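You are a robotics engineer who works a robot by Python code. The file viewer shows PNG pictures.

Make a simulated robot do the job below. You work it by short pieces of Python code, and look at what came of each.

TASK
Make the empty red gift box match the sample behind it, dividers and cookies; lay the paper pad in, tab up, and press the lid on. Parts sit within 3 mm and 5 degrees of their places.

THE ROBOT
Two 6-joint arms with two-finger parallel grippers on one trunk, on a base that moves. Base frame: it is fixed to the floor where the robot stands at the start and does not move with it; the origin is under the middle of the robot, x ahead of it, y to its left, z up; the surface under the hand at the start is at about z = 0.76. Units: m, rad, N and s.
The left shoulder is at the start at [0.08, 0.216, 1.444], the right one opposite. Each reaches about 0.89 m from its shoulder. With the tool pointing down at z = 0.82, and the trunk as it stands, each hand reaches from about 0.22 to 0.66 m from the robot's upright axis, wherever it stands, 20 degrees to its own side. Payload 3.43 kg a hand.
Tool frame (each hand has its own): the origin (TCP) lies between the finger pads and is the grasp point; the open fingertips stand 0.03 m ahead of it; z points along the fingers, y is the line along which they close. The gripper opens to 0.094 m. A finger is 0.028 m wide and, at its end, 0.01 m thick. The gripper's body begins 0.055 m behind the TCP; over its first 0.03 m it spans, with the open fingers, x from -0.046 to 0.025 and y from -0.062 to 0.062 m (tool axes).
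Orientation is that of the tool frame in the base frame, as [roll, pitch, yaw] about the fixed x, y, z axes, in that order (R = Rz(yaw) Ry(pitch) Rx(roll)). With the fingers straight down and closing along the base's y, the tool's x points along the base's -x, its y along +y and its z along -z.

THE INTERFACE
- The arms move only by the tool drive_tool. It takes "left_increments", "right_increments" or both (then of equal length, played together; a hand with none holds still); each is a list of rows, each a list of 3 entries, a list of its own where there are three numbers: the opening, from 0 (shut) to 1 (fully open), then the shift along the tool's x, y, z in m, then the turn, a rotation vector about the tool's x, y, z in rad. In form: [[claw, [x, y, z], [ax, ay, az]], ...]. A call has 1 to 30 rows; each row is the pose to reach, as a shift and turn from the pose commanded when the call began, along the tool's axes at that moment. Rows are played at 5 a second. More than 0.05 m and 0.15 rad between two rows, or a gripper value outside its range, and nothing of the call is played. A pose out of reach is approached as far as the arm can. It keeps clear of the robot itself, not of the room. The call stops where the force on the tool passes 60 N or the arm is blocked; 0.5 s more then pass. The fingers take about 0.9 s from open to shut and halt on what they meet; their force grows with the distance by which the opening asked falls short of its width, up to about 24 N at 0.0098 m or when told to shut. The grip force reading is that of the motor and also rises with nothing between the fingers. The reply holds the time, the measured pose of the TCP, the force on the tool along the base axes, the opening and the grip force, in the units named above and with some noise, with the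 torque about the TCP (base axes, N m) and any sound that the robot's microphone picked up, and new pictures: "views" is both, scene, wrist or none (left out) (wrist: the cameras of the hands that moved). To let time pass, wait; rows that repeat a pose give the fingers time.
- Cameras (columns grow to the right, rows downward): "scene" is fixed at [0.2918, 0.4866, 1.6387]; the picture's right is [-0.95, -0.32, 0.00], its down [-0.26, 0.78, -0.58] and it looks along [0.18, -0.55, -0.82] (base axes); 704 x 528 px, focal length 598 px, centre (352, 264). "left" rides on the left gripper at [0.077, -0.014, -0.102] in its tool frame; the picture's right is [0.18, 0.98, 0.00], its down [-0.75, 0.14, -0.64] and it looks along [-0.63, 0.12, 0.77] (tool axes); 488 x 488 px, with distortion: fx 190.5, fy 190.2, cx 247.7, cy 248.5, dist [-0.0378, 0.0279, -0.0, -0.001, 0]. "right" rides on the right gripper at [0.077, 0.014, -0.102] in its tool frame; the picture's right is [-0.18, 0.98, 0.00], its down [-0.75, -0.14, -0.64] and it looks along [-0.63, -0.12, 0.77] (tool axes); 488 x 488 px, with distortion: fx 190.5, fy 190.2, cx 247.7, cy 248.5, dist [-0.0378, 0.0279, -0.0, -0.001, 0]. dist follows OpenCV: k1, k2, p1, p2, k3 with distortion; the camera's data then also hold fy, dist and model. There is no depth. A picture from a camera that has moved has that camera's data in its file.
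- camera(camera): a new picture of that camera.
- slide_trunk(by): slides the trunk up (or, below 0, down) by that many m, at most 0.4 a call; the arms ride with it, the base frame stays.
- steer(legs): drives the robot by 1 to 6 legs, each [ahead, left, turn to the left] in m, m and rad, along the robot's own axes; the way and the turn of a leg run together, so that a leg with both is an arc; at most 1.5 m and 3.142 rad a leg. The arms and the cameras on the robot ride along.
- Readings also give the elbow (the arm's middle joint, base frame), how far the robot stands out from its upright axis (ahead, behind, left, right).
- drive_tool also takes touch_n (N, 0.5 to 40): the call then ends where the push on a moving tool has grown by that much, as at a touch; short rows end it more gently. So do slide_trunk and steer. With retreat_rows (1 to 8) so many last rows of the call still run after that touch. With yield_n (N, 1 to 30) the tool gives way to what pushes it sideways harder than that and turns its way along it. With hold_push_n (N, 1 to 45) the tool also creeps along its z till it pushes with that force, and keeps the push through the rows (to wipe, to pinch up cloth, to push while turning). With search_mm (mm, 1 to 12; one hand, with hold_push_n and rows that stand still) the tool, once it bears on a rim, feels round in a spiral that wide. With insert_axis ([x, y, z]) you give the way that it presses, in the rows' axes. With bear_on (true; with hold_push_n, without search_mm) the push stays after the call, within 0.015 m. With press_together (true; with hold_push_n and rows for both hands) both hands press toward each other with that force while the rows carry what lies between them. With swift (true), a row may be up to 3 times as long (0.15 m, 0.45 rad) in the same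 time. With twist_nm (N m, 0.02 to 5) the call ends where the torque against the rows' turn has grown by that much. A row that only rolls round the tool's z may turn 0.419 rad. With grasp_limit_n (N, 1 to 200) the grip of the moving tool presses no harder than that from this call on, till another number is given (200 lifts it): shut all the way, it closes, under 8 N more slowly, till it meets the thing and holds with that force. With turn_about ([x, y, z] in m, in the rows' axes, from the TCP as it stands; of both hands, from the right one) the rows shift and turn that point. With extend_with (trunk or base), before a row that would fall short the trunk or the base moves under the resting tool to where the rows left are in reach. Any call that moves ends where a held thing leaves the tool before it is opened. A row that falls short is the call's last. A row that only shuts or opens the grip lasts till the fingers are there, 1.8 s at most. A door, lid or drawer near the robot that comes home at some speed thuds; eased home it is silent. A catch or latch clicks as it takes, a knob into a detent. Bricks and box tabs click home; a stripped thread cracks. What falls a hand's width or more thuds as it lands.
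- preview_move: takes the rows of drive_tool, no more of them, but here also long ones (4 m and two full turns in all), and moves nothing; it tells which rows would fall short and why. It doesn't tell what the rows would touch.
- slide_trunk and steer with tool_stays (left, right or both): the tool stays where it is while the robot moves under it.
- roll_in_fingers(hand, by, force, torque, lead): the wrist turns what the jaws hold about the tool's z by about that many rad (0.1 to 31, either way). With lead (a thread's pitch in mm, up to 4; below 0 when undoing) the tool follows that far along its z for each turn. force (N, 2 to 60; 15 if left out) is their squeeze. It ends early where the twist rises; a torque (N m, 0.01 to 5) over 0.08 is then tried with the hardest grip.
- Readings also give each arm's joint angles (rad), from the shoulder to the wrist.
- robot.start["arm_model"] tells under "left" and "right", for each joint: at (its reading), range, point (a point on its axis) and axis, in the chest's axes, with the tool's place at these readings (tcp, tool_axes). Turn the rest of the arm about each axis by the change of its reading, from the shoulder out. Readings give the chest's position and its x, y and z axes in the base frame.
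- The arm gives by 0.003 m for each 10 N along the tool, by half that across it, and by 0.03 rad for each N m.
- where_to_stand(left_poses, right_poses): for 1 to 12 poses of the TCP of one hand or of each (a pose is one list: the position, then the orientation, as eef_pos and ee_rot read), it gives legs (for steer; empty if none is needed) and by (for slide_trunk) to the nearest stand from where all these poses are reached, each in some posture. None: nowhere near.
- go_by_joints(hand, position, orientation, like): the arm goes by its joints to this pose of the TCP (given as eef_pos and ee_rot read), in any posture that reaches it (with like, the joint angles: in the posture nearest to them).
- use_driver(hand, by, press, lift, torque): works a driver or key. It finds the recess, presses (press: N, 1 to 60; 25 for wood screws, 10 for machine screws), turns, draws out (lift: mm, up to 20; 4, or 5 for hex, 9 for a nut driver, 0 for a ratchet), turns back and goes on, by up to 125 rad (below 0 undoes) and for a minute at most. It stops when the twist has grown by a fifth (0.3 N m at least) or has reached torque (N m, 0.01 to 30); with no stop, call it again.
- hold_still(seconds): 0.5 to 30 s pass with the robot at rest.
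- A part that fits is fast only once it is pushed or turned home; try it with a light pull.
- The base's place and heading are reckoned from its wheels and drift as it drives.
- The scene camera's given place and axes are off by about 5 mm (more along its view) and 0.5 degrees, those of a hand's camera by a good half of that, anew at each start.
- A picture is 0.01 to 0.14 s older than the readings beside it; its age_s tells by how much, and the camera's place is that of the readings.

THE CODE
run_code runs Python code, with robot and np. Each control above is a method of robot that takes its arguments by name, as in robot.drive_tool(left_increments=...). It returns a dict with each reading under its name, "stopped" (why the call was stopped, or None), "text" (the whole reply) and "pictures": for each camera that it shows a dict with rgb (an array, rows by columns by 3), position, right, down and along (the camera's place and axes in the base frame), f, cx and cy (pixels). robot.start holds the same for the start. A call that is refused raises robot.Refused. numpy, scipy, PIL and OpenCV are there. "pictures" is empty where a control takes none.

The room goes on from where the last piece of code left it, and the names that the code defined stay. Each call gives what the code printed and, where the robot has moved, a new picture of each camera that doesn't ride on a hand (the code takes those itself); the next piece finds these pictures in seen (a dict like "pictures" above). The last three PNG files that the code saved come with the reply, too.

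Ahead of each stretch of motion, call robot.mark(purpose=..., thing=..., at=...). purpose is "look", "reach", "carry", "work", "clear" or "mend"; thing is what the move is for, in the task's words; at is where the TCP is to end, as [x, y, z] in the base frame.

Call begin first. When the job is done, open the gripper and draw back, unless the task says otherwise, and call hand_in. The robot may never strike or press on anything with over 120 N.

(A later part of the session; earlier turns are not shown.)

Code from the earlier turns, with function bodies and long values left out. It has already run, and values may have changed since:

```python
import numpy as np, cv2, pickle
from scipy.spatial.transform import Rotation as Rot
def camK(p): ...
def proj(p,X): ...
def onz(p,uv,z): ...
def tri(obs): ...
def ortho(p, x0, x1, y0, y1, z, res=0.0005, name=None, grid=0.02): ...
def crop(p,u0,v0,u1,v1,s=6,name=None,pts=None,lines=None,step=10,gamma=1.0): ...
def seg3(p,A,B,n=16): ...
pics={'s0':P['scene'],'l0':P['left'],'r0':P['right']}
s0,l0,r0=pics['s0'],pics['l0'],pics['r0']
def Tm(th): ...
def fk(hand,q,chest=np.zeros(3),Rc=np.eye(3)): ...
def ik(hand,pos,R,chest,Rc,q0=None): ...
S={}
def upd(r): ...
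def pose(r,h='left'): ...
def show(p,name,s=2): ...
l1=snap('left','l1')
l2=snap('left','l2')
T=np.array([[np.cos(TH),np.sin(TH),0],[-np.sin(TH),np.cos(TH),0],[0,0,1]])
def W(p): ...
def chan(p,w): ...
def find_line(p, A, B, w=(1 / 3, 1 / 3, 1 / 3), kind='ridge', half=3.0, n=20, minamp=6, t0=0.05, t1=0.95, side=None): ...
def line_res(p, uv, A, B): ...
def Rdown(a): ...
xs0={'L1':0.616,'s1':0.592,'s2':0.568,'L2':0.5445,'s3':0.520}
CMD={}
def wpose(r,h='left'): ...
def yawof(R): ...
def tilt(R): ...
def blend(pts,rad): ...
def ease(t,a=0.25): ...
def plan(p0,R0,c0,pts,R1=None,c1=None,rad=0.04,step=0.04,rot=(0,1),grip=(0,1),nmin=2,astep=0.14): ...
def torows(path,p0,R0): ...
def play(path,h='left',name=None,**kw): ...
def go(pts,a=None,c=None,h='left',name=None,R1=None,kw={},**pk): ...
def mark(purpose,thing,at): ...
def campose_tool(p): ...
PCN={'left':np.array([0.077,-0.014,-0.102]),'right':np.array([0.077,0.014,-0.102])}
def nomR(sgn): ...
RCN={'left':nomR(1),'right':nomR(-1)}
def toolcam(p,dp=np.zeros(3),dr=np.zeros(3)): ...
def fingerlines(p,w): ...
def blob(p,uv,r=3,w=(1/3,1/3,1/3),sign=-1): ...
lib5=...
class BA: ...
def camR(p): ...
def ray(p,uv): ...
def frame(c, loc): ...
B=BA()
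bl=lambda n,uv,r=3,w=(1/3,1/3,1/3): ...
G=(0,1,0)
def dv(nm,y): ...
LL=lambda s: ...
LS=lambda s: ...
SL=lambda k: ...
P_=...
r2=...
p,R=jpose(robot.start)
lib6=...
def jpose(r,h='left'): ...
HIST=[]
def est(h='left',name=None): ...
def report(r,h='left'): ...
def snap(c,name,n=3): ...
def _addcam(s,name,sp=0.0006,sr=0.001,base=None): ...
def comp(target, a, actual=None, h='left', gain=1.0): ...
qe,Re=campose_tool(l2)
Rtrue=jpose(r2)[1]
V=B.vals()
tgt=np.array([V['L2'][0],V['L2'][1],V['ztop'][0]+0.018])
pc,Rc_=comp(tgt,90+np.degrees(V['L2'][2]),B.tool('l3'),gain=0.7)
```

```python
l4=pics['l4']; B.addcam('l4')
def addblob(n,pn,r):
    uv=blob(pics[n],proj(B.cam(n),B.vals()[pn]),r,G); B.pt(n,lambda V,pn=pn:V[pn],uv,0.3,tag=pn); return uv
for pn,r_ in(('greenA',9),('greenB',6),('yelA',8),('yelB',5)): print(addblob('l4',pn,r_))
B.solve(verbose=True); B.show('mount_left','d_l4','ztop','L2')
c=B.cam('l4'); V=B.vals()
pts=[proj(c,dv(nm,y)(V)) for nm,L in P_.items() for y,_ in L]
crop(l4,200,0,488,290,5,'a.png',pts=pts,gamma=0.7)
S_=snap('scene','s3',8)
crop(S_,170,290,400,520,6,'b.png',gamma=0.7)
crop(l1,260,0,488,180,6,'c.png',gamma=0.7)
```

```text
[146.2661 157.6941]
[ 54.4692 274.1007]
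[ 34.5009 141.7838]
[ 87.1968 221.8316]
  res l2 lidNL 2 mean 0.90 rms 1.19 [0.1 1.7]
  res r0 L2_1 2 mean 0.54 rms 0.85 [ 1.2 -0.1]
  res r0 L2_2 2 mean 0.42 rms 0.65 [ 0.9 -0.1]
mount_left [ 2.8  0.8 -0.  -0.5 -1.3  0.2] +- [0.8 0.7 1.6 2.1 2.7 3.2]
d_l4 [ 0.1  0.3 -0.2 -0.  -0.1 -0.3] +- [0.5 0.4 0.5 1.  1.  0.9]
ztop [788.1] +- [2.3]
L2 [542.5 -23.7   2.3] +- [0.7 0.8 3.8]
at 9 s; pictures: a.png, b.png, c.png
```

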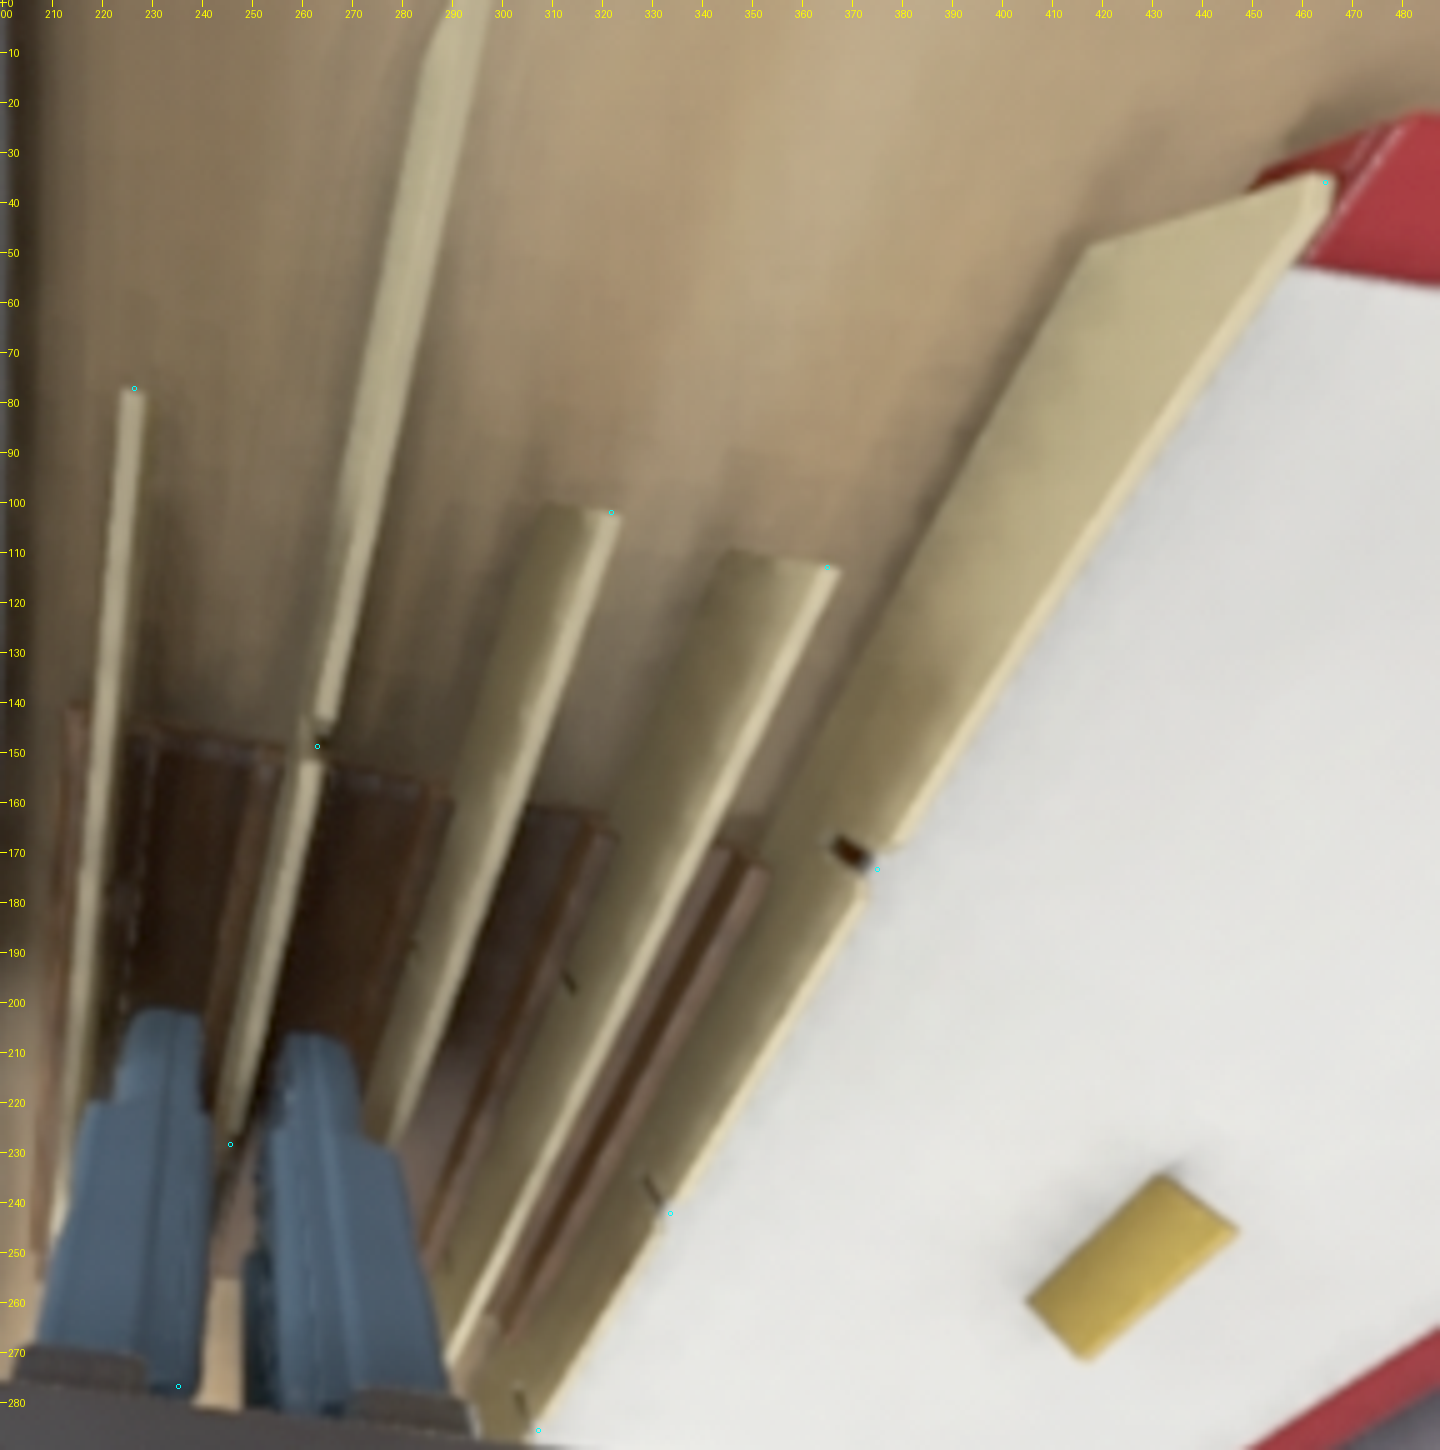

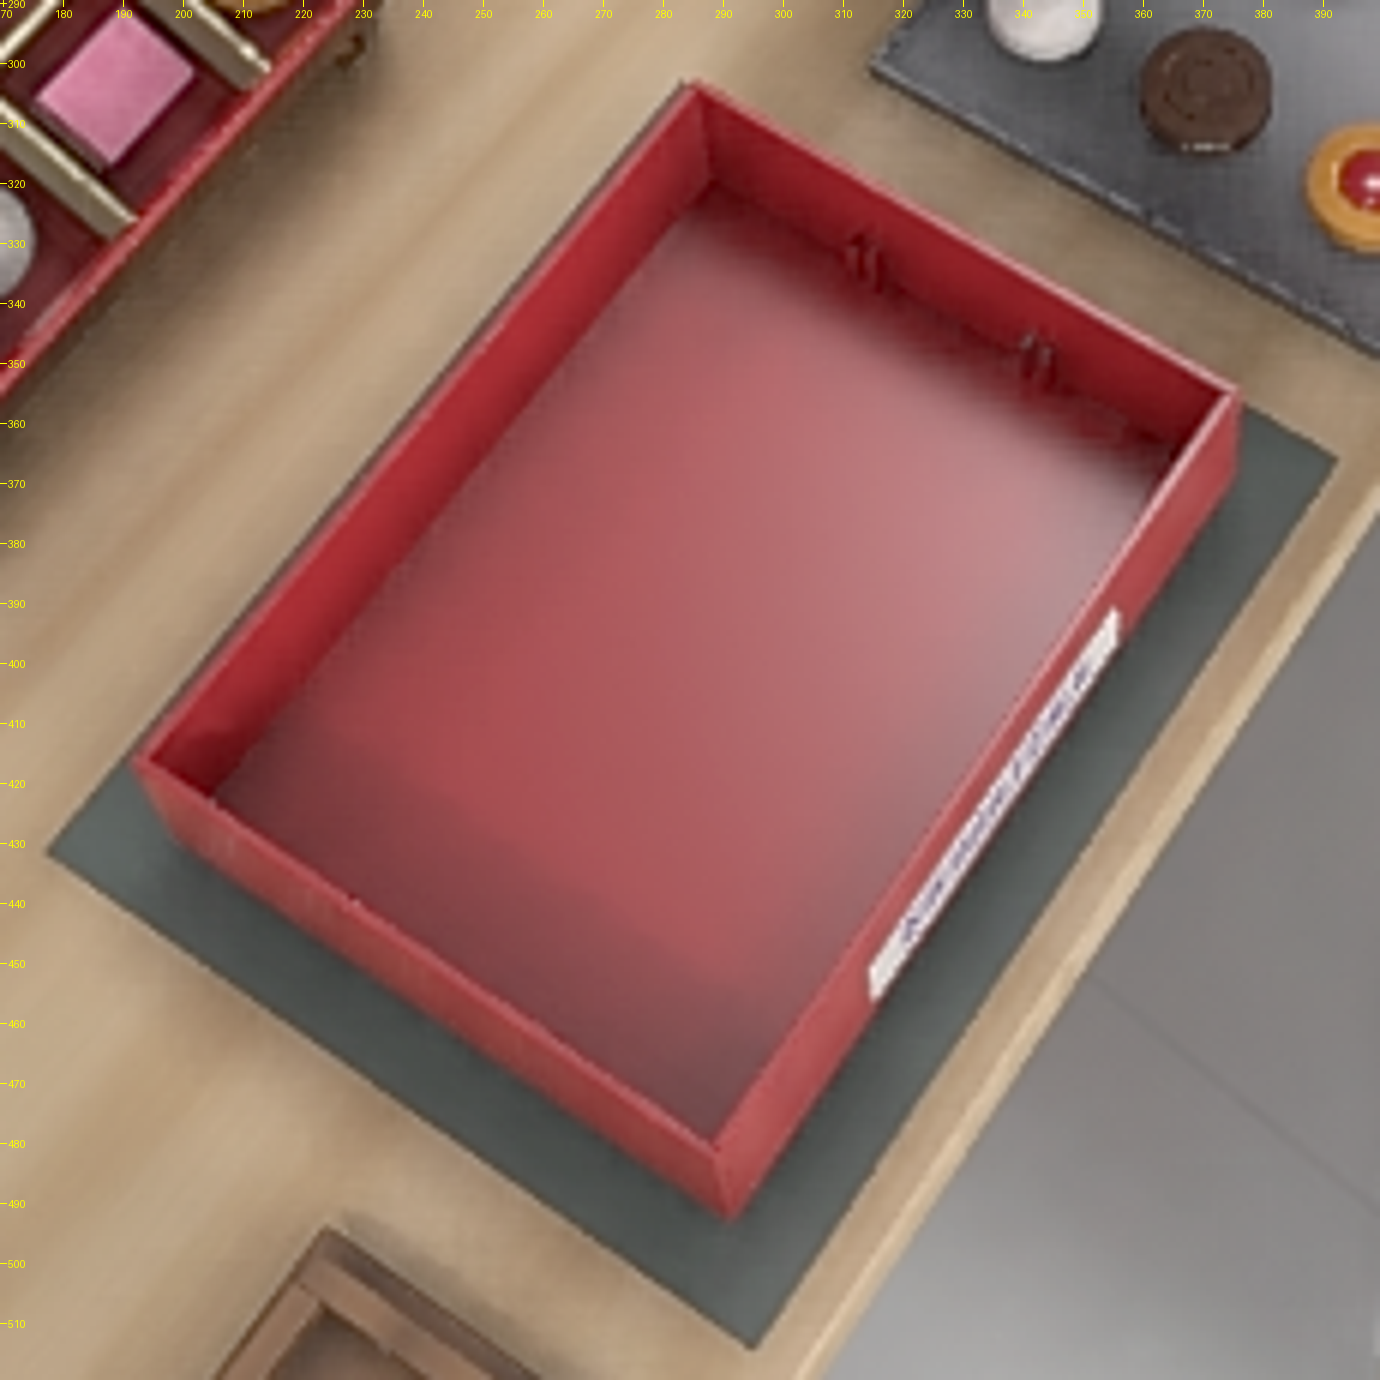

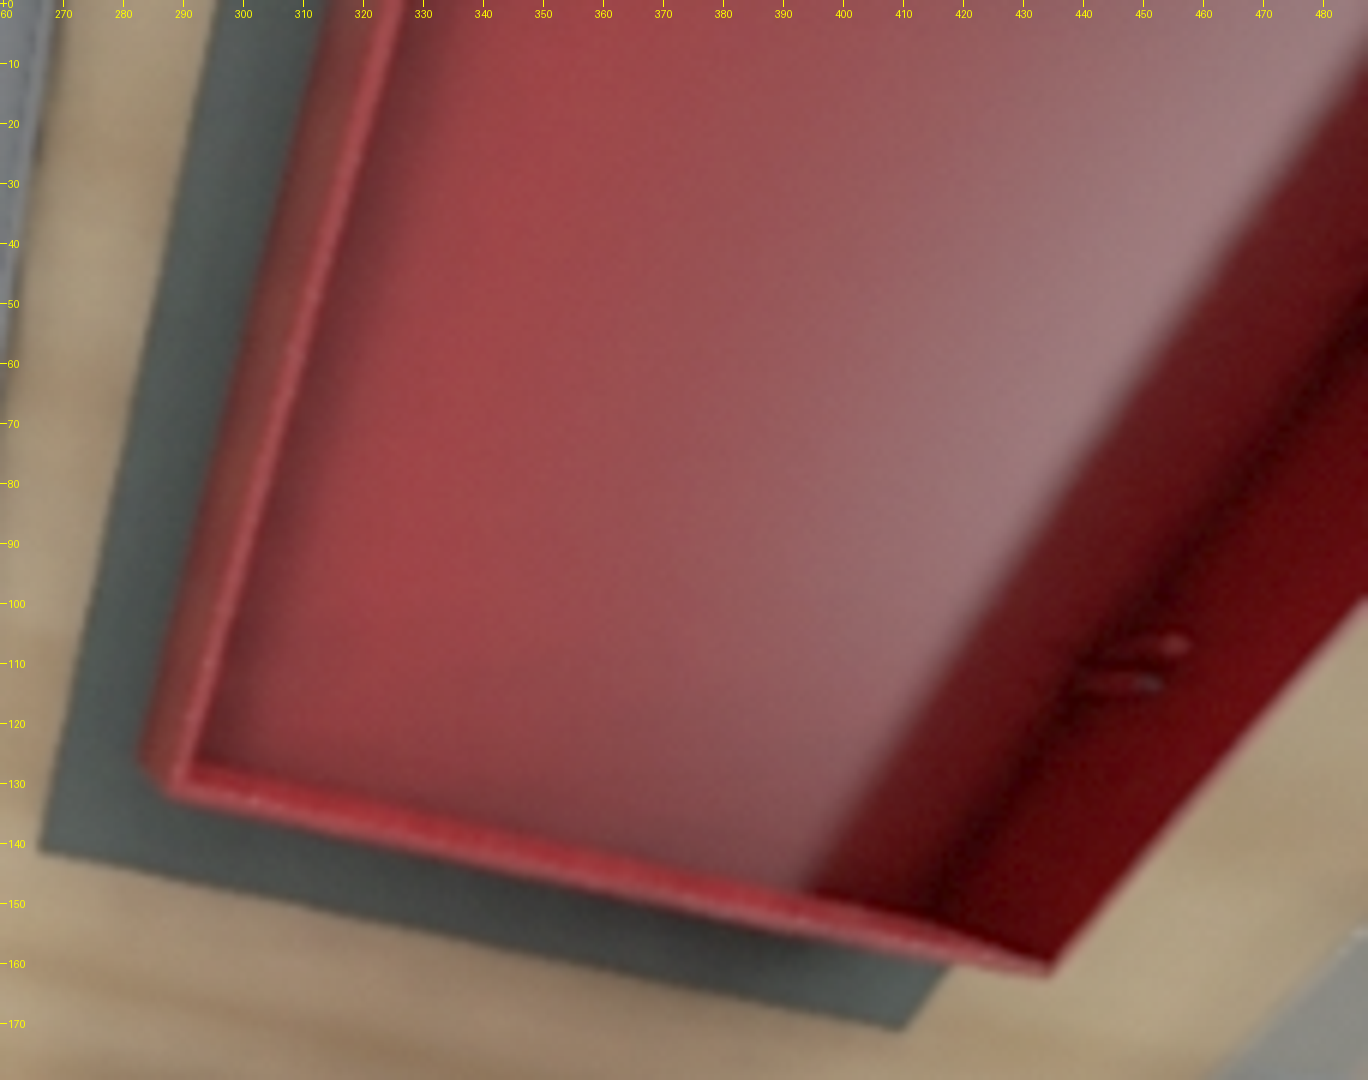

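```python
for n,uv,(nm,y) in[('l4',(226,77.3),('s3',LS(1))),('l4',(321.5,101.7),('s2',LS(1))),('l4',(365.7,112.8),('s1',LS(1))),('l4',(464,34.5),('L1',LL(1))),('l4',(263,147.7),('L2',SL(1))),('l4',(375,173.5),('L1',SL(1))),('l4',(333.3,242.3),('L1',SL(0)))]:
    B.pt(n,dv(nm,y),uv,0.6,tag=nm)
B.addcam('s3')
B.add('box',[0.437,0.286,0.003]); B.add('bdim',[0.087,0.114,0.808]); B.add('zt',[0.759]); B.add('mat',[0.437,0.286,0.003,0.109,0.135])
def bc(sx,sy,inset=0,z=None): return lambda V:frame(V['box'],[sx*(V['bdim'][0]-inset),sy*(V['bdim'][1]-inset),V['bdim'][2] if z is None else V[z][0]])
def mc(sx,sy): return lambda V:frame(V['mat'],[sx*V['mat'][3],sy*V['mat'][4],V['zt'][0]])
for n,fn,uv in[('s3',bc(1,-1),(285.3,302.5)),('s3',bc(1,1),(191.3,416.5)),('s3',bc(-1,-1),(376.3,354.5)),('s3',bc(-1,1),(289,482.5)),('l1',bc(1,-1),(288,132.5)),('l1',bc(1,1),(435,162.7)),('l0',bc(1,-1),(150.3,148.5)),('l0',bc(1,1),(287.3,208)),('l0',bc(-1,1),(364,90)),
  ('s3',bc(-1,1,0,'zt'),(291,493)),('l1',bc(1,-1,0,'zt'),(282.3,126)),
  ('s3',mc(1,1),(176.7,431.5)),('s3',mc(-1,1),(295,514.3)),('s3',mc(-1,-1),(392.7,366)),('l1',mc(1,-1),(265.6,141.5)),('l1',mc(1,1),(410,171.5)),('l0',mc(-1,1),(370,79.5)),('l0',mc(1,-1),(148,149.5)),('l2',mc(1,-1),(269,152.5)),('l2',mc(1,1),(447,188.3))]:
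    B.pt(n,fn,uv,0.8,tag='boxc')
B.solve(); B.show('box','bdim','zt','mat','mount_left','ztop')
RED=(1,-1,0)
def addline(n,fa,fb,w,kind,side=None,tag='',sig=0.35,**kw):
    V=B.vals(); uv=find_line(B.cam(n),fa(V),fb(V),w,kind,side=side,**kw)
    if len(uv)>=4:
        e=line_res(B.cam(n),uv,fa(V),fb(V)); k=np.abs(e-np.polyval(np.polyfit(np.arange(len(e)),e,1),np.arange(len(e))))<0.7; uv=uv[k]
        B.ln(n,lambda V:(fa(V),fb(V)),uv,sig,tag=tag); print(n,tag,len(uv),'%.2f %.2f'%(e[k].mean(),e[k].std()))
    return uv
side={'far':(-1,0,0),'near':(1,0,0),'left':(0,-1,0),'right':(0,1,0)}
ends={'far':((1,-1),(1,1)),'near':((-1,-1),(-1,1)),'left':((-1,1),(1,1)),'right':((-1,-1),(1,-1))}
for n,sides in(('l0',['far','near','left','right']),('l1',['far','left']),('l2',['far']),('s3',['far','right'])):
    for sd in sides: addline(n,bc(*ends[sd][0]),bc(*ends[sd][1]),RED,'up',side[sd],'rim'+sd,half=2.5)
for n,sides in(('l1',['right']),('l2',['right']),('s3',['left','near'])):
    for sd in sides: addline(n,bc(*ends[sd][0],0,'zt'),bc(*ends[sd][1],0,'zt'),RED,'up',side[sd],'foot'+sd,half=2.5)
for n,sides in(('l0',['near']),('l1',['far','right']),('l2',['far','right']),('s3',['left','near'])):
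    for sd in sides: addline(n,mc(*ends[sd][0]),mc(*ends[sd][1]),(1,0,0),'dn',side[sd],'mat'+sd,half=2.5)
B.solve(); B.show('box','bdim','zt','mat','mount_left','ztop','L2')
for n,uvs in(('l0',[(175.5,42),(174.5,48.5),(168.5,99),(167.5,104.5),(300.5,167.5),(320,135.5),(323,131)]),('l1',[(455,107),(451,113.3)]),('s3',[(340.7,346),(344,348.3),(312,329.5),(315,331.5)])):
    for uv in uvs: print(n,uv,onz(B.cam(n),uv,0.778))
```

```text
res l2 lidNL 2 mean 0.92 rms 1.18 [0.2 1.7]
  res r0 L2_1 2 mean 0.53 rms 0.85 [ 1.2 -0.1]
  res r0 L2_2 2 mean 0.47 rms 0.70 [ 1. -0.]
  res l4 L2 2 mean 0.39 rms 0.62 [-0.1  0.9]
box [434.5 285.2   2.1] +- [1.1 1.3 4.6]
bdim [ 85.9 113.5 811.7] +- [0.6 0.7 2.5]
zt [759.] +- [2.6]
mat [436.3 285.1  -0.3 109.  134.3] +- [1.1 1.3 4.3 0.7 0.9]
mount_left [ 2.7  0.9 -0.1  0.1 -1.2  0.3] +- [0.7 0.7 1.6 1.9 2.5 3.1]
ztop [788.2] +- [2.]
l0 rimfar 20 -0.17 0.09
l0 rimnear 13 -0.52 0.21
l0 rimleft 20 -0.50 0.20
l0 rimright 16 -0.07 0.16
l1 rimfar 20 0.11 0.12
l1 rimleft 7 -0.10 0.05
l2 rimfar 20 0.23 0.15
s3 rimfar 20 -0.30 0.10
s3 rimright 20 0.10 0.13
l1 footright 14 0.25 0.09
l2 footright 12 0.23 0.08
s3 footleft 20 -0.30 0.08
s3 footnear 19 -0.76 0.41
l0 matnear 11 -0.38 0.10
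l1 matfar 20 0.29 0.10
l1 matright 13 0.18 0.09
l2 matfar 20 0.38 0.11
l2 matright 11 0.19 0.09
s3 matleft 20 -0.20 0.04
s3 matnear 20 -0.30 0.09
  res l2 lidNL 2 mean 0.95 rms 1.18 [0.2 1.6]
  res r0 L2_1 2 mean 0.54 rms 0.86 [ 1.2 -0.1]
  res r0 L2_2 2 mean 0.48 rms 0.71 [ 1. -0.]
  res l4 L2 2 mean 0.40 rms 0.63 [-0.1  0.9]
  res l0 boxc 2 mean 0.59 rms 0.72 [1.  0.2]
  res s3 boxc 2 mean 0.65 rms 0.66 [0.8 0.5]
box [434.3 285.7   2. ] +- [0.9 1.2 3.5]
bdim [ 86.2 114.  810.9] +- [0.5 0.6 2.2]
zt [758.2] +- [2.4]
mat [436.3 285.5   0.8 109.5 134.8] +- [0.9 1.2 3.5 0.6 0.7]
mount_left [ 3.1  0.9  0.  -0.1 -2.6 -0.3] +- [0.7 0.7 1.6 1.7 2.2 3. ]
ztop [788.2] +- [2.]
L2 [542.5 -23.5   3.1] +- [0.7 0.8 3.5]
l0 (175.5, 42) [0.4037 0.1763 0.778 ]
l0 (174.5, 48.5) [0.4093 0.176  0.778 ]
l0 (168.5, 99) [0.46   0.1765 0.778 ]
l0 (167.5, 104.5) [0.4667 0.1762 0.778 ]
l0 (300.5, 167.5) [0.4601 0.3929 0.778 ]
l0 (320, 135.5) [0.4083 0.3928 0.778 ]
l0 (323, 131) [0.4016 0.3931 0.778 ]
l1 (455, 107) [0.4579 0.3968 0.778 ]
l1 (451, 113.3) [0.4643 0.3981 0.778 ]
s3 (340.7, 346) [0.4119 0.1749 0.778 ]
s3 (344, 348.3) [0.4052 0.1755 0.778 ]
s3 (312, 329.5) [0.4679 0.1752 0.778 ]
s3 (315, 331.5) [0.4616 0.1756 0.778 ]
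at 9 s; pictures: none, as the robot has not moved
```

```python
def grip(c,h='left',name=None,**kw):
    return play([(CMD[h][0],CMD[h][1],c)],h,name,**kw)
r=grip(0.0,name='l5')
crop(pics['l5'],200,0,330,290,5,'a.png',gamma=0.7)
```

```text
t=9.6 stop=None pos=[ 0.5429 -0.0243  0.8075] J=[ 0.5426 -0.0246  0.8071] yaw=90.13 tilt=[ 0.32 -0.14] | cmd=[ 0.5433 -0.0241  0.8063] 90.35 [ 0.11 -0.05]
    F=[-0.1  0.6 -0.1] M=[0.01 0.01 0.  ] open=0.0014 gf=24.2
at 10 s; pictures: scene, a.png
```

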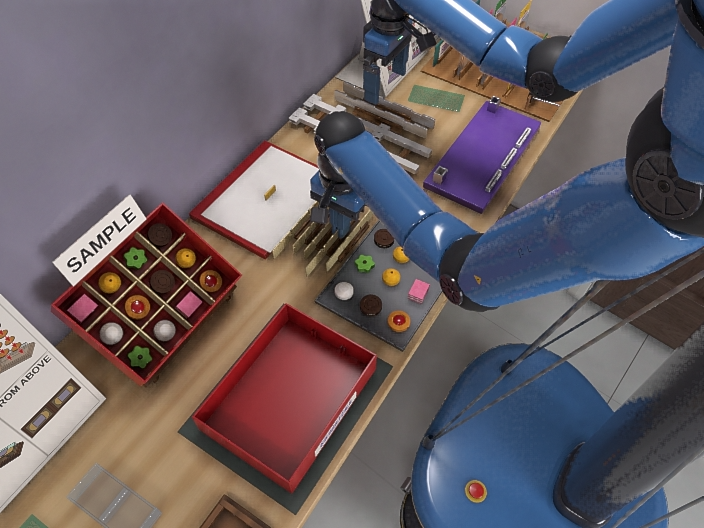

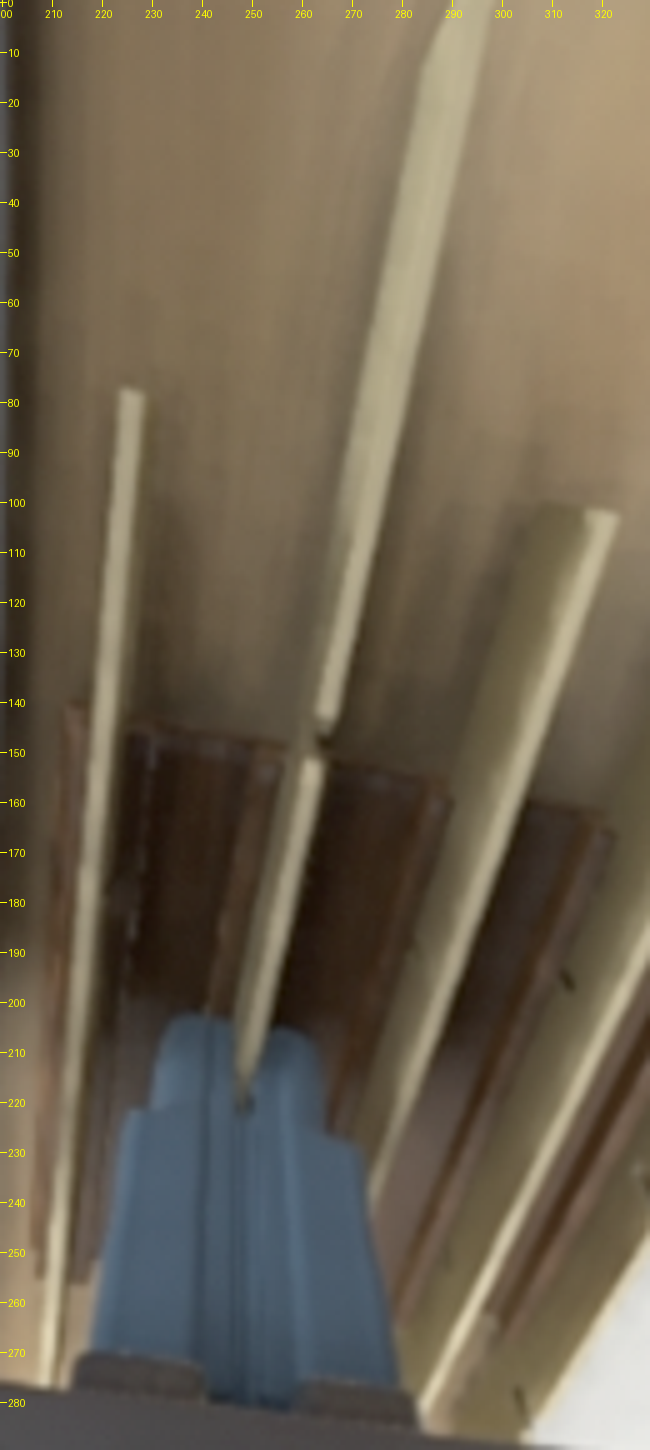

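```python
p=CMD['left'][0]
mark('carry','long divider',[0.4623,0.285,0.805])
r=go([[p[0],p[1],0.88],[0.4623,0.285,0.88],[0.4623,0.285,0.860]],a=90.15,rad=0.035,name='l6')
show(pics['l6'],'a.png',3)
```

```text
t=12.8 stop=None pos=[0.4609 0.2854 0.86  ] J=[0.4606 0.2854 0.8607] yaw=90.04 tilt=[ 0.03 -0.1 ] | cmd=[0.4623 0.285  0.86  ] 90.15 [-0. -0.]
    F=[ 0.1 -0.1 -0.1] M=[ 0.   -0.01 -0.03] open=0.0014 gf=24.2
at 13 s; pictures: scene, a.png
```

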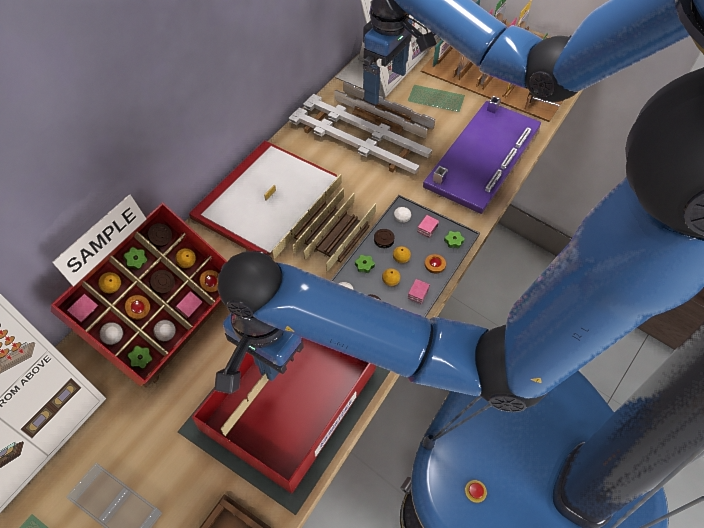

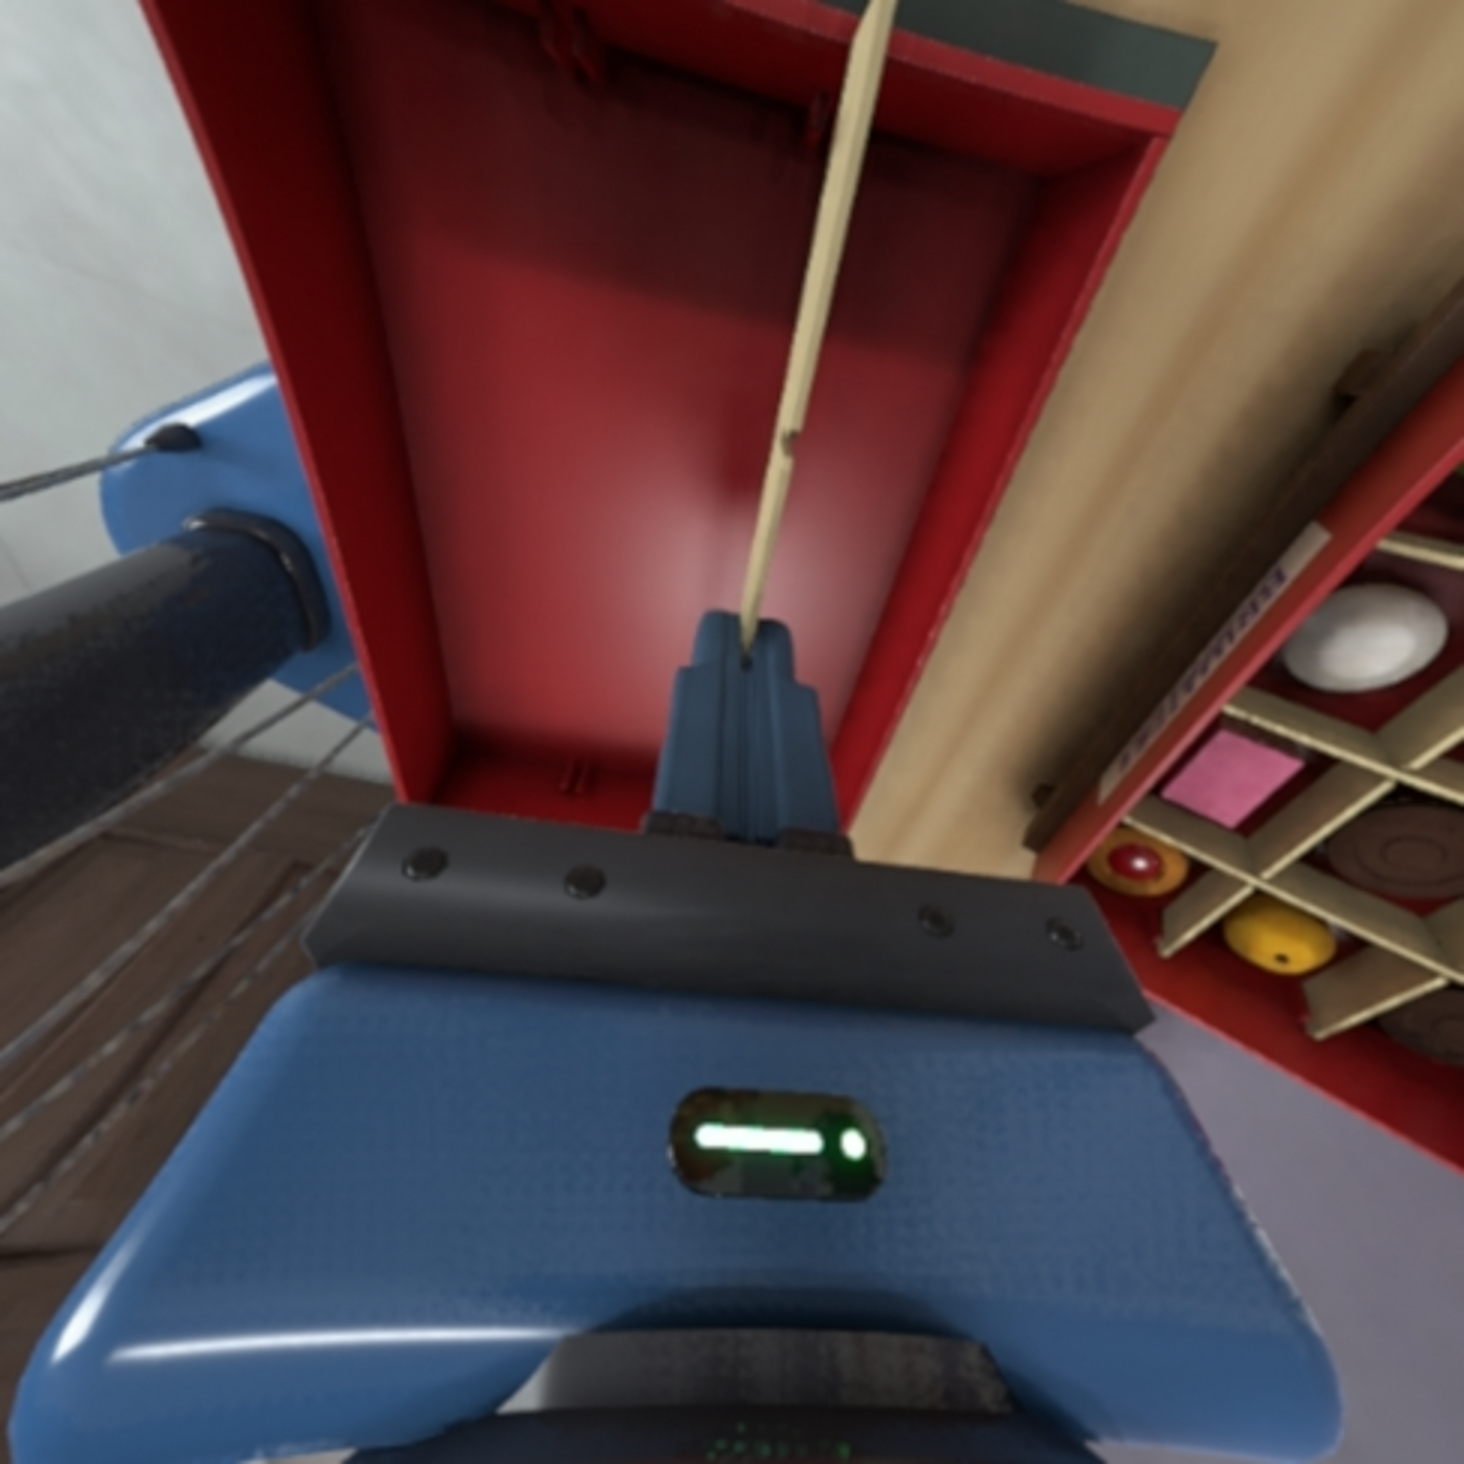

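```python
l6=pics['l6']
def selfmask(p):
    m=np.zeros((488,488),np.uint8)
    cv2.fillPoly(m,[np.array([[0,488],[0,460],[85,330],[98,310],[128,263],[400,292],[392,345],[488,470],[488,488]])],1)
    w=p['open']
    tc=toolcam(p,np.array([0.003,0.001,0]))
    for s in(-1,1):
        X=np.array([[x,s*(w/2+y),z] for x in(-0.016,0.016) for y,z in((-0.002,0.033),(0.012,0.033),(0.02,0.012),(0.024,-0.05),(-0.002,-0.05))])
        cv2.fillConvexPoly(m,cv2.convexHull(proj(tc,X).round().astype(np.int32)),1)
    return m
l6['mask']=selfmask(l6); B.addcam('l6')
for sd in('far','near','left'): addline('l6',bc(*ends[sd][0]),bc(*ends[sd][1]),RED,'up',side[sd],'rim'+sd,half=4,n=30,t0=0.01,t1=0.99)
addline('l6',mc(*ends['left'][0]),mc(*ends['left'][1]),(1,0,0),'dn',side['left'],'matleft',half=4,n=12,t0=0.78,t1=0.98)
B.pt('l6',mc(1,1),(405.3,14),0.8); B.pt('l6',lambda V:V['sYel'],blob(l6,(427,319),3.5,G),0.4,tag='sYel')
B.solve(); B.show('box','bdim','zt','mat','mount_left','ztop','L2','d_l6','len')
c=B.cam('l6'); V=B.vals(); print(B.tool('l6')[0])
L=[seg3(c,bc(*e[0])(V),bc(*e[1])(V)) for e in ends.values()]
crop(l6,160,0,410,100,6,'a.png',gamma=0.45)
crop(l6,120,200,300,290,8,'b.png',gamma=0.45)
crop(l6,230,0,320,230,6,'c.png',gamma=0.8)
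```

```text
Traceback (most recent call last):
  File "code20", line 13, in <module>
    for sd in('far','near','left'): addline('l6',bc(*ends[sd][0]),bc(*ends[sd][1]),RED,'up',side[sd],'rim'+sd,half=4,n=30,t0=0.01,t1=0.99)
                                    ~~~~~~~^^^^^^^^^^^^^^^^^^^^^^^^^^^^^^^^^^^^^^^^^^^^^^^^^^^^^^^^^^^^^^^^^^^^^^^^^^^^^^^^^^^^^^^^^^^^^^^
TypeError: addline() got multiple values for argument 'n'
at 13 s; pictures: none, as the robot has not moved
```

```python
def addline(pn,fa,fb,w,kind,side=None,tag='',sig=0.35,intool=False,quiet=False,**kw):
    V=B.vals(); c=B.cam(pn,None,intool)
    if intool: c.pop('mask',None)
    uv=find_line(c,fa(V),fb(V),w,kind,side=side,**kw)
    if len(uv)>=4:
        e=line_res(c,uv,fa(V),fb(V)); k=np.ones(len(e),bool); t=np.linalg.norm(uv-uv[0],axis=1)
        for thr in(1.5,1.0,0.6):
            if k.sum()<4: break
            k=np.abs(e-np.polyval(np.polyfit(t[k],e[k],1),t))<thr
        uv=uv[k]
        if len(uv)>=4:
            B.ln(pn,lambda V:(fa(V),fb(V)),uv,sig,intool,tag=tag)
            if not quiet: print(pn,tag,len(uv),'%.2f %.2f'%(e[k].mean(),e[k].std()))
    return uv
for sd in('far','near','left'): addline('l6',bc(*ends[sd][0]),bc(*ends[sd][1]),RED,'up',side[sd],'rim'+sd,half=4,n=30,t0=0.01,t1=0.99)
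addline('l6',mc(*ends['left'][0]),mc(*ends['left'][1]),(1,0,0),'dn',side['left'],'matleft',half=4,n=12,t0=0.78,t1=0.98)
B.pt('l6',mc(1,1),(405.3,14),0.8); B.pt('l6',lambda V:V['sYel'],blob(l6,(427,319),3.5,G),0.4,tag='sYel')
B.solve(); B.show('box','bdim','zt','mat','mount_left','ztop','L2','d_l6','len')
c=B.cam('l6'); V=B.vals(); print(B.tool('l6')[0])
crop(l6,160,0,410,100,6,'a.png',gamma=0.45)
crop(l6,120,200,300,290,8,'b.png',gamma=0.45)
crop(l6,230,0,320,230,6,'c.png',gamma=0.8)
```

```text
l6 rimfar 22 -0.83 0.18
l6 rimnear 24 -1.24 0.21
l6 rimleft 10 1.51 0.16
l6 matleft 6 0.97 0.09
  res l2 lidNL 2 mean 0.93 rms 1.18 [0.2 1.7]
  res r0 L2_1 2 mean 0.53 rms 0.84 [ 1.2 -0.1]
  res r0 L2_2 2 mean 0.47 rms 0.70 [ 1.  -0.1]
  res l4 L2 2 mean 0.38 rms 0.63 [-0.1  0.9]
  res l0 boxc 2 mean -0.46 rms 0.64 [-0.  -0.9]
  res l0 boxc 2 mean 0.61 rms 0.71 [1.  0.3]
  res s3 boxc 2 mean 0.61 rms 0.63 [0.7 0.5]
box [433.9 285.6   1.8] +- [0.6 0.6 2.2]
bdim [ 86.2 114.  811.1] +- [0.3 0.3 1.7]
zt [758.6] +- [1.9]
mat [435.9 285.5   1.8 109.4 134.7] +- [0.6 0.6 2.3 0.3 0.3]
mount_left [ 3.1  0.9 -0.  -0.1 -1.8 -2.1] +- [0.6 0.6 1.6 1.5 1.8 2. ]
ztop [788.2] +- [1.9]
L2 [542.5 -23.4   4.1] +- [0.6 0.7 2.7]
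d_l6 [ 0.3  0.1 -0.1  0.1  0.1  0.8] +- [0.5 0.6 0.4 1.  1.  0.9]
len [219.9 165.9  55.8] +- [1.1 0.9 0.3]
[0.4607 0.2853 0.8604]
at 13 s; pictures: a.png, b.png, c.png
```

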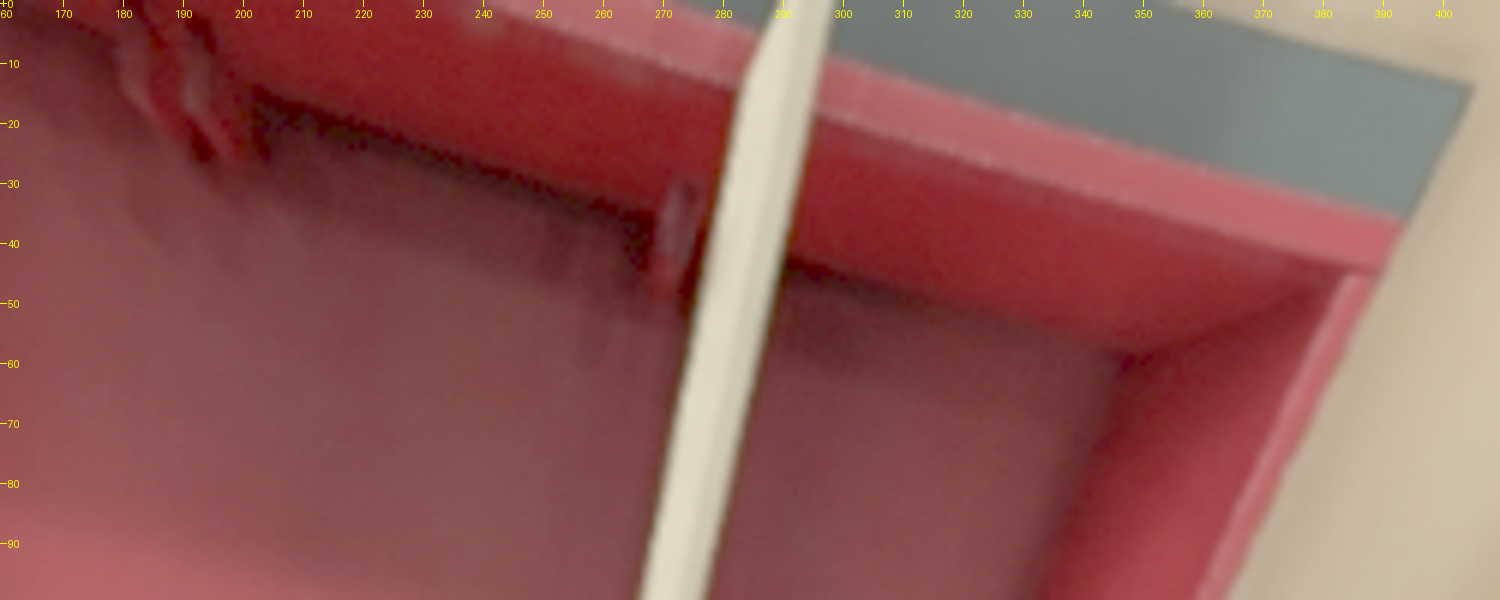

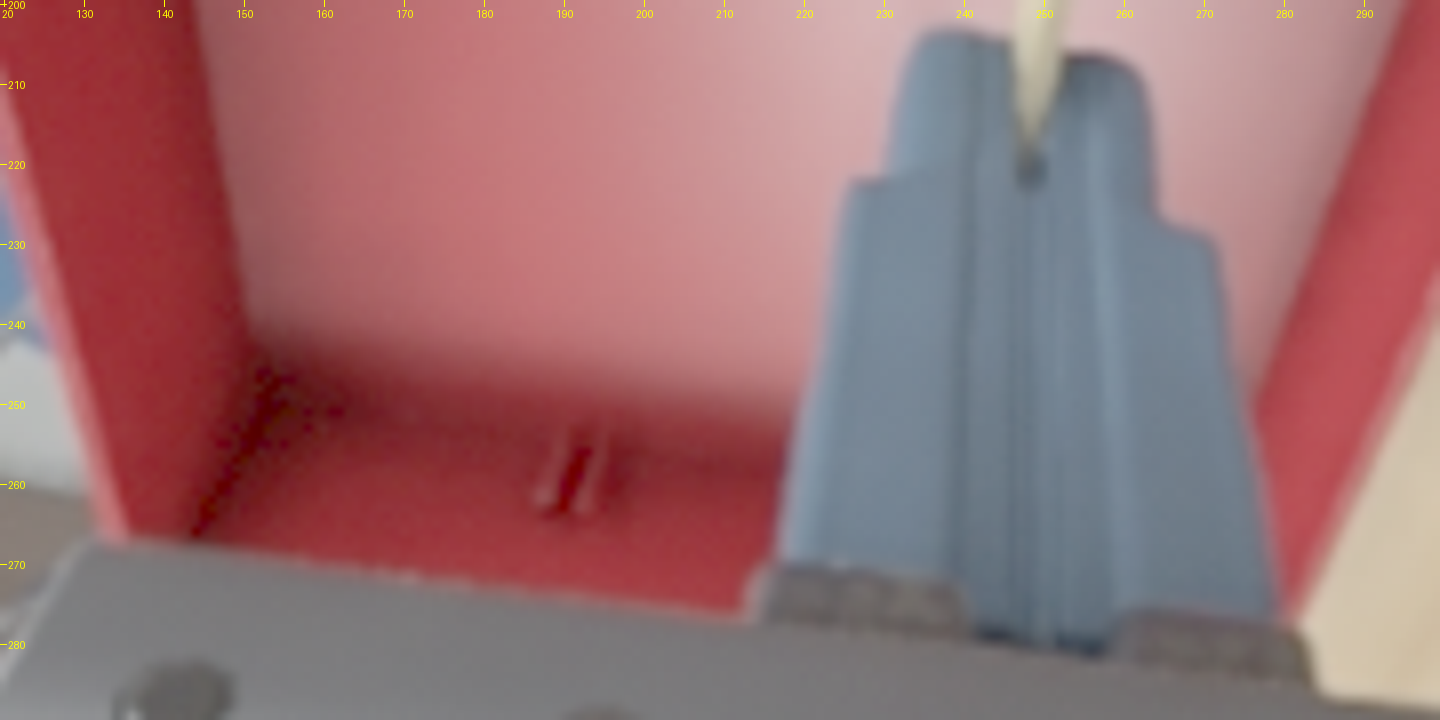

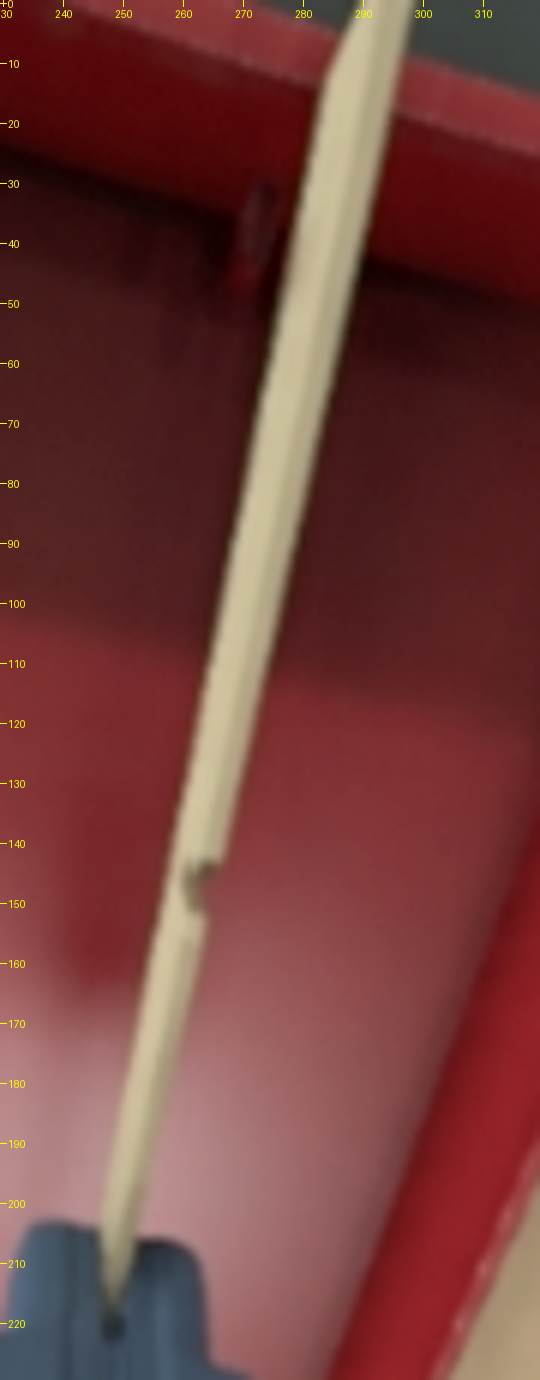

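```python
B.add('dth',[0.002,0.026],[0.0005,0.003])   # thickness, height
def held(nm,x,sy,low):  # point of the held divider in tool axes; x callable or number
    def f(V):
        d=V[nm]; xx=x(V) if callable(x) else x; z=low*V['dth'][1]
        return np.array([d[0]+xx-d[2]*z,d[3]+d[4]*xx+sy*V['dth'][0]/2,d[1]+z+d[2]*xx])
    return f
B.add('h6',[0.0008,0.0185,0,0,0],[0.002,0.002,0.003,0.0002,0.001])
addline('l6',held('h6',0.018,1,0),held('h6',0.10,1,0),(0,1,0),'up',(0,-1,0),'top',intool=True,half=3,n=24)
addline('l6',held('h6',0.022,-1,1),held('h6',0.105,-1,1),(0,1,0),'up',(0,1,0),'bot',intool=True,half=3,n=24)
B.pt('l6',held('h6',SL(1),0,0),(263.2,147.6),0.5,True,'slot'); B.pt('l6',held('h6',LL(1),-1,1),(283.7,12),1.5,True,'corner')
# tie the hold to where the divider stood in the rack
def tie(hn,dn,pn):
    def f(V,p,uv):
        q,R=B.tool(pn,V); X=q+R@np.array([V[hn][0],V[hn][3],V[hn][1]])
        return (X-np.array([V[dn][0],V[dn][1],V['ztop'][0]]))[1:]*1000
    B.obs.append(('f',pn,f,None,0.25,False,'tie'))
tie('h6','L2','l4')
B.add('wall',[0.003]); B.add('zf',[0.761])
def bi(sx,sy,z=None): return lambda V:frame(V['box'],[sx*(V['bdim'][0]-V['wall'][0]),sy*(V['bdim'][1]-V['wall'][0]),V['bdim'][2] if z is None else V[z][0]])
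addline('l6',bi(0.45,1),bi(0.97,1),(0,1,0),'dn',(0,-1,0),'innerleft',half=3,n=12,minamp=3)
addline('l6',bi(-1,-0.8,'zf'),bi(-1,0.5,'zf'),(0,1,0),'up',(1,0,0),'floornear',half=4,n=20,minamp=2)
addline('l6',bi(1,-0.5,'zf'),bi(1,0.5,'zf'),(0,1,0),'up',(-1,0,0),'floorfar',half=4,n=20,minamp=2)
B.pt('l6',bi(1,1,'zf'),(347,58.5),1.0,tag='fc')
B.solve(); B.show('box','bdim','wall','zf','zt','mount_left','ztop','L2','d_l6','len','dth','h6')
def inbox(X,V):
    c=V['box']; ca,sa=np.cos(c[2]),np.sin(c[2]); d=X-np.array([c[0],c[1],0]); return np.array([ca*d[0]+sa*d[1],-sa*d[0]+ca*d[1],d[2]])
V=B.vals(); q,R=B.tool('l6'); c=B.cam('l6')
for s in(1,-1): print('bottom end',s,inbox(q+R@held('h6',LL(s),0,1)(V),V))
print('inner half',V['bdim'][:2]-V['wall'][0])
for z in(0.775,0.78):
  for uv in[(272.5,37),(181,12),(192,14),(187.3,262),(192.8,262.7)]: print(z,uv,inbox(onz(c,uv,z),V))
```

```text
l6 top 11 0.15 1.57
l6 bot 24 0.07 0.08
l6 innerleft 12 -0.74 0.10
l6 floornear 20 -1.52 0.18
l6 floorfar 19 1.07 0.12
  res l2 lidNL 2 mean 0.94 rms 1.19 [0.2 1.7]
  res r0 L2_1 2 mean 0.57 rms 0.89 [ 1.3 -0.1]
  res r0 L2_2 2 mean 0.50 rms 0.75 [ 1.1 -0.1]
  res l0 boxc 2 mean -0.47 rms 0.64 [-0.  -0.9]
  res l0 boxc 2 mean 0.61 rms 0.71 [1.  0.3]
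  res s3 boxc 2 mean 0.61 rms 0.62 [0.7 0.5]
  res l6 top 11 mean -0.84 rms 1.59 
  res l6 fc 2 mean 0.09 rms 0.82 [ 0.9 -0.7]
box [433.6 285.5   3. ] +- [0.5 0.6 2. ]
bdim [ 86.2 114.  810.8] +- [0.3 0.3 1.4]
wall [2.8] +- [0.1]
zf [763.5] +- [1.5]
zt [758.3] +- [1.6]
mount_left [ 3.   0.7  0.3 -0.2 -1.5 -3.2] +- [0.6 0.3 1.2 1.4 1.7 1.8]
ztop [788.] +- [1.4]
L2 [542.5 -23.3   5.1] +- [0.5 0.7 2.6]
d_l6 [ 0.1 -0.  -0.1  0.2  0.2  0.8] +- [0.5 0.5 0.4 0.9 1.  0.9]
len [219.8 165.8  55.9] +- [1.  0.7 0.3]
dth [ 2.4 26. ] +- [0.2 1.8]
h6 [ 1.1 18.  -0.5  0.   0.3] +- [0.6 1.3 2.9 0.2 1. ]
bottom end 1 [0.0272 0.1106 0.8163]
bottom end -1 [ 0.0268 -0.1092  0.8165]
inner half [0.0835 0.1112]
0.775 (272.5, 37) [0.0251 0.1091 0.775 ]
0.775 (181, 12) [-0.0336  0.1072  0.775 ]
0.775 (192, 14) [-0.0269  0.1079  0.775 ]
0.775 (187.3, 262) [-0.0337 -0.1136  0.775 ]
0.775 (192.8, 262.7) [-0.0262 -0.1136  0.775 ]
0.78 (272.5, 37) [0.0248 0.1083 0.78  ]
0.78 (181, 12) [-0.0323  0.1065  0.78  ]
0.78 (192, 14) [-0.0258  0.1072  0.78  ]
0.78 (187.3, 262) [-0.0324 -0.1085  0.78  ]
0.78 (192.8, 262.7) [-0.0252 -0.1084  0.78  ]
at 13 s; pictures: none, as the robot has not moved
```

```python
B.obs=[o for o in B.obs if not(o[1]=='l6' and o[6]=='top')]
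V=B.vals(); ct=B.cam('l6',None,True); ct.pop('mask')
uv=find_line(ct,held('h6',0.018,1,0)(V),held('h6',0.10,1,0)(V),(0,1,0),'up',side=(0,-1,0),half=6,n=24)
print(line_res(ct,uv,held('h6',0.018,1,0)(V),held('h6',0.10,1,0)(V)).round(2))
L=[seg3(ct,held('h6',0.012,s,lo)(V),held('h6',0.11,s,lo)(V)) for s,lo in((1,0),(-1,0),(-1,1))]
crop(l6,230,0,320,230,6,'c.png',gamma=0.8,lines=L,pts=uv)
```

```text
[-2.8 -2.6 -2.6 -2.6 -2.8 -2.9 -2.9 -0.1  0.  -0.1 -3.9 -3.2  0.2  0.1  0.1  0.1  0.1  0.2  0.1  0.2  0.2  0.1  0.2  0.2]
at 13 s; pictures: c.png
```

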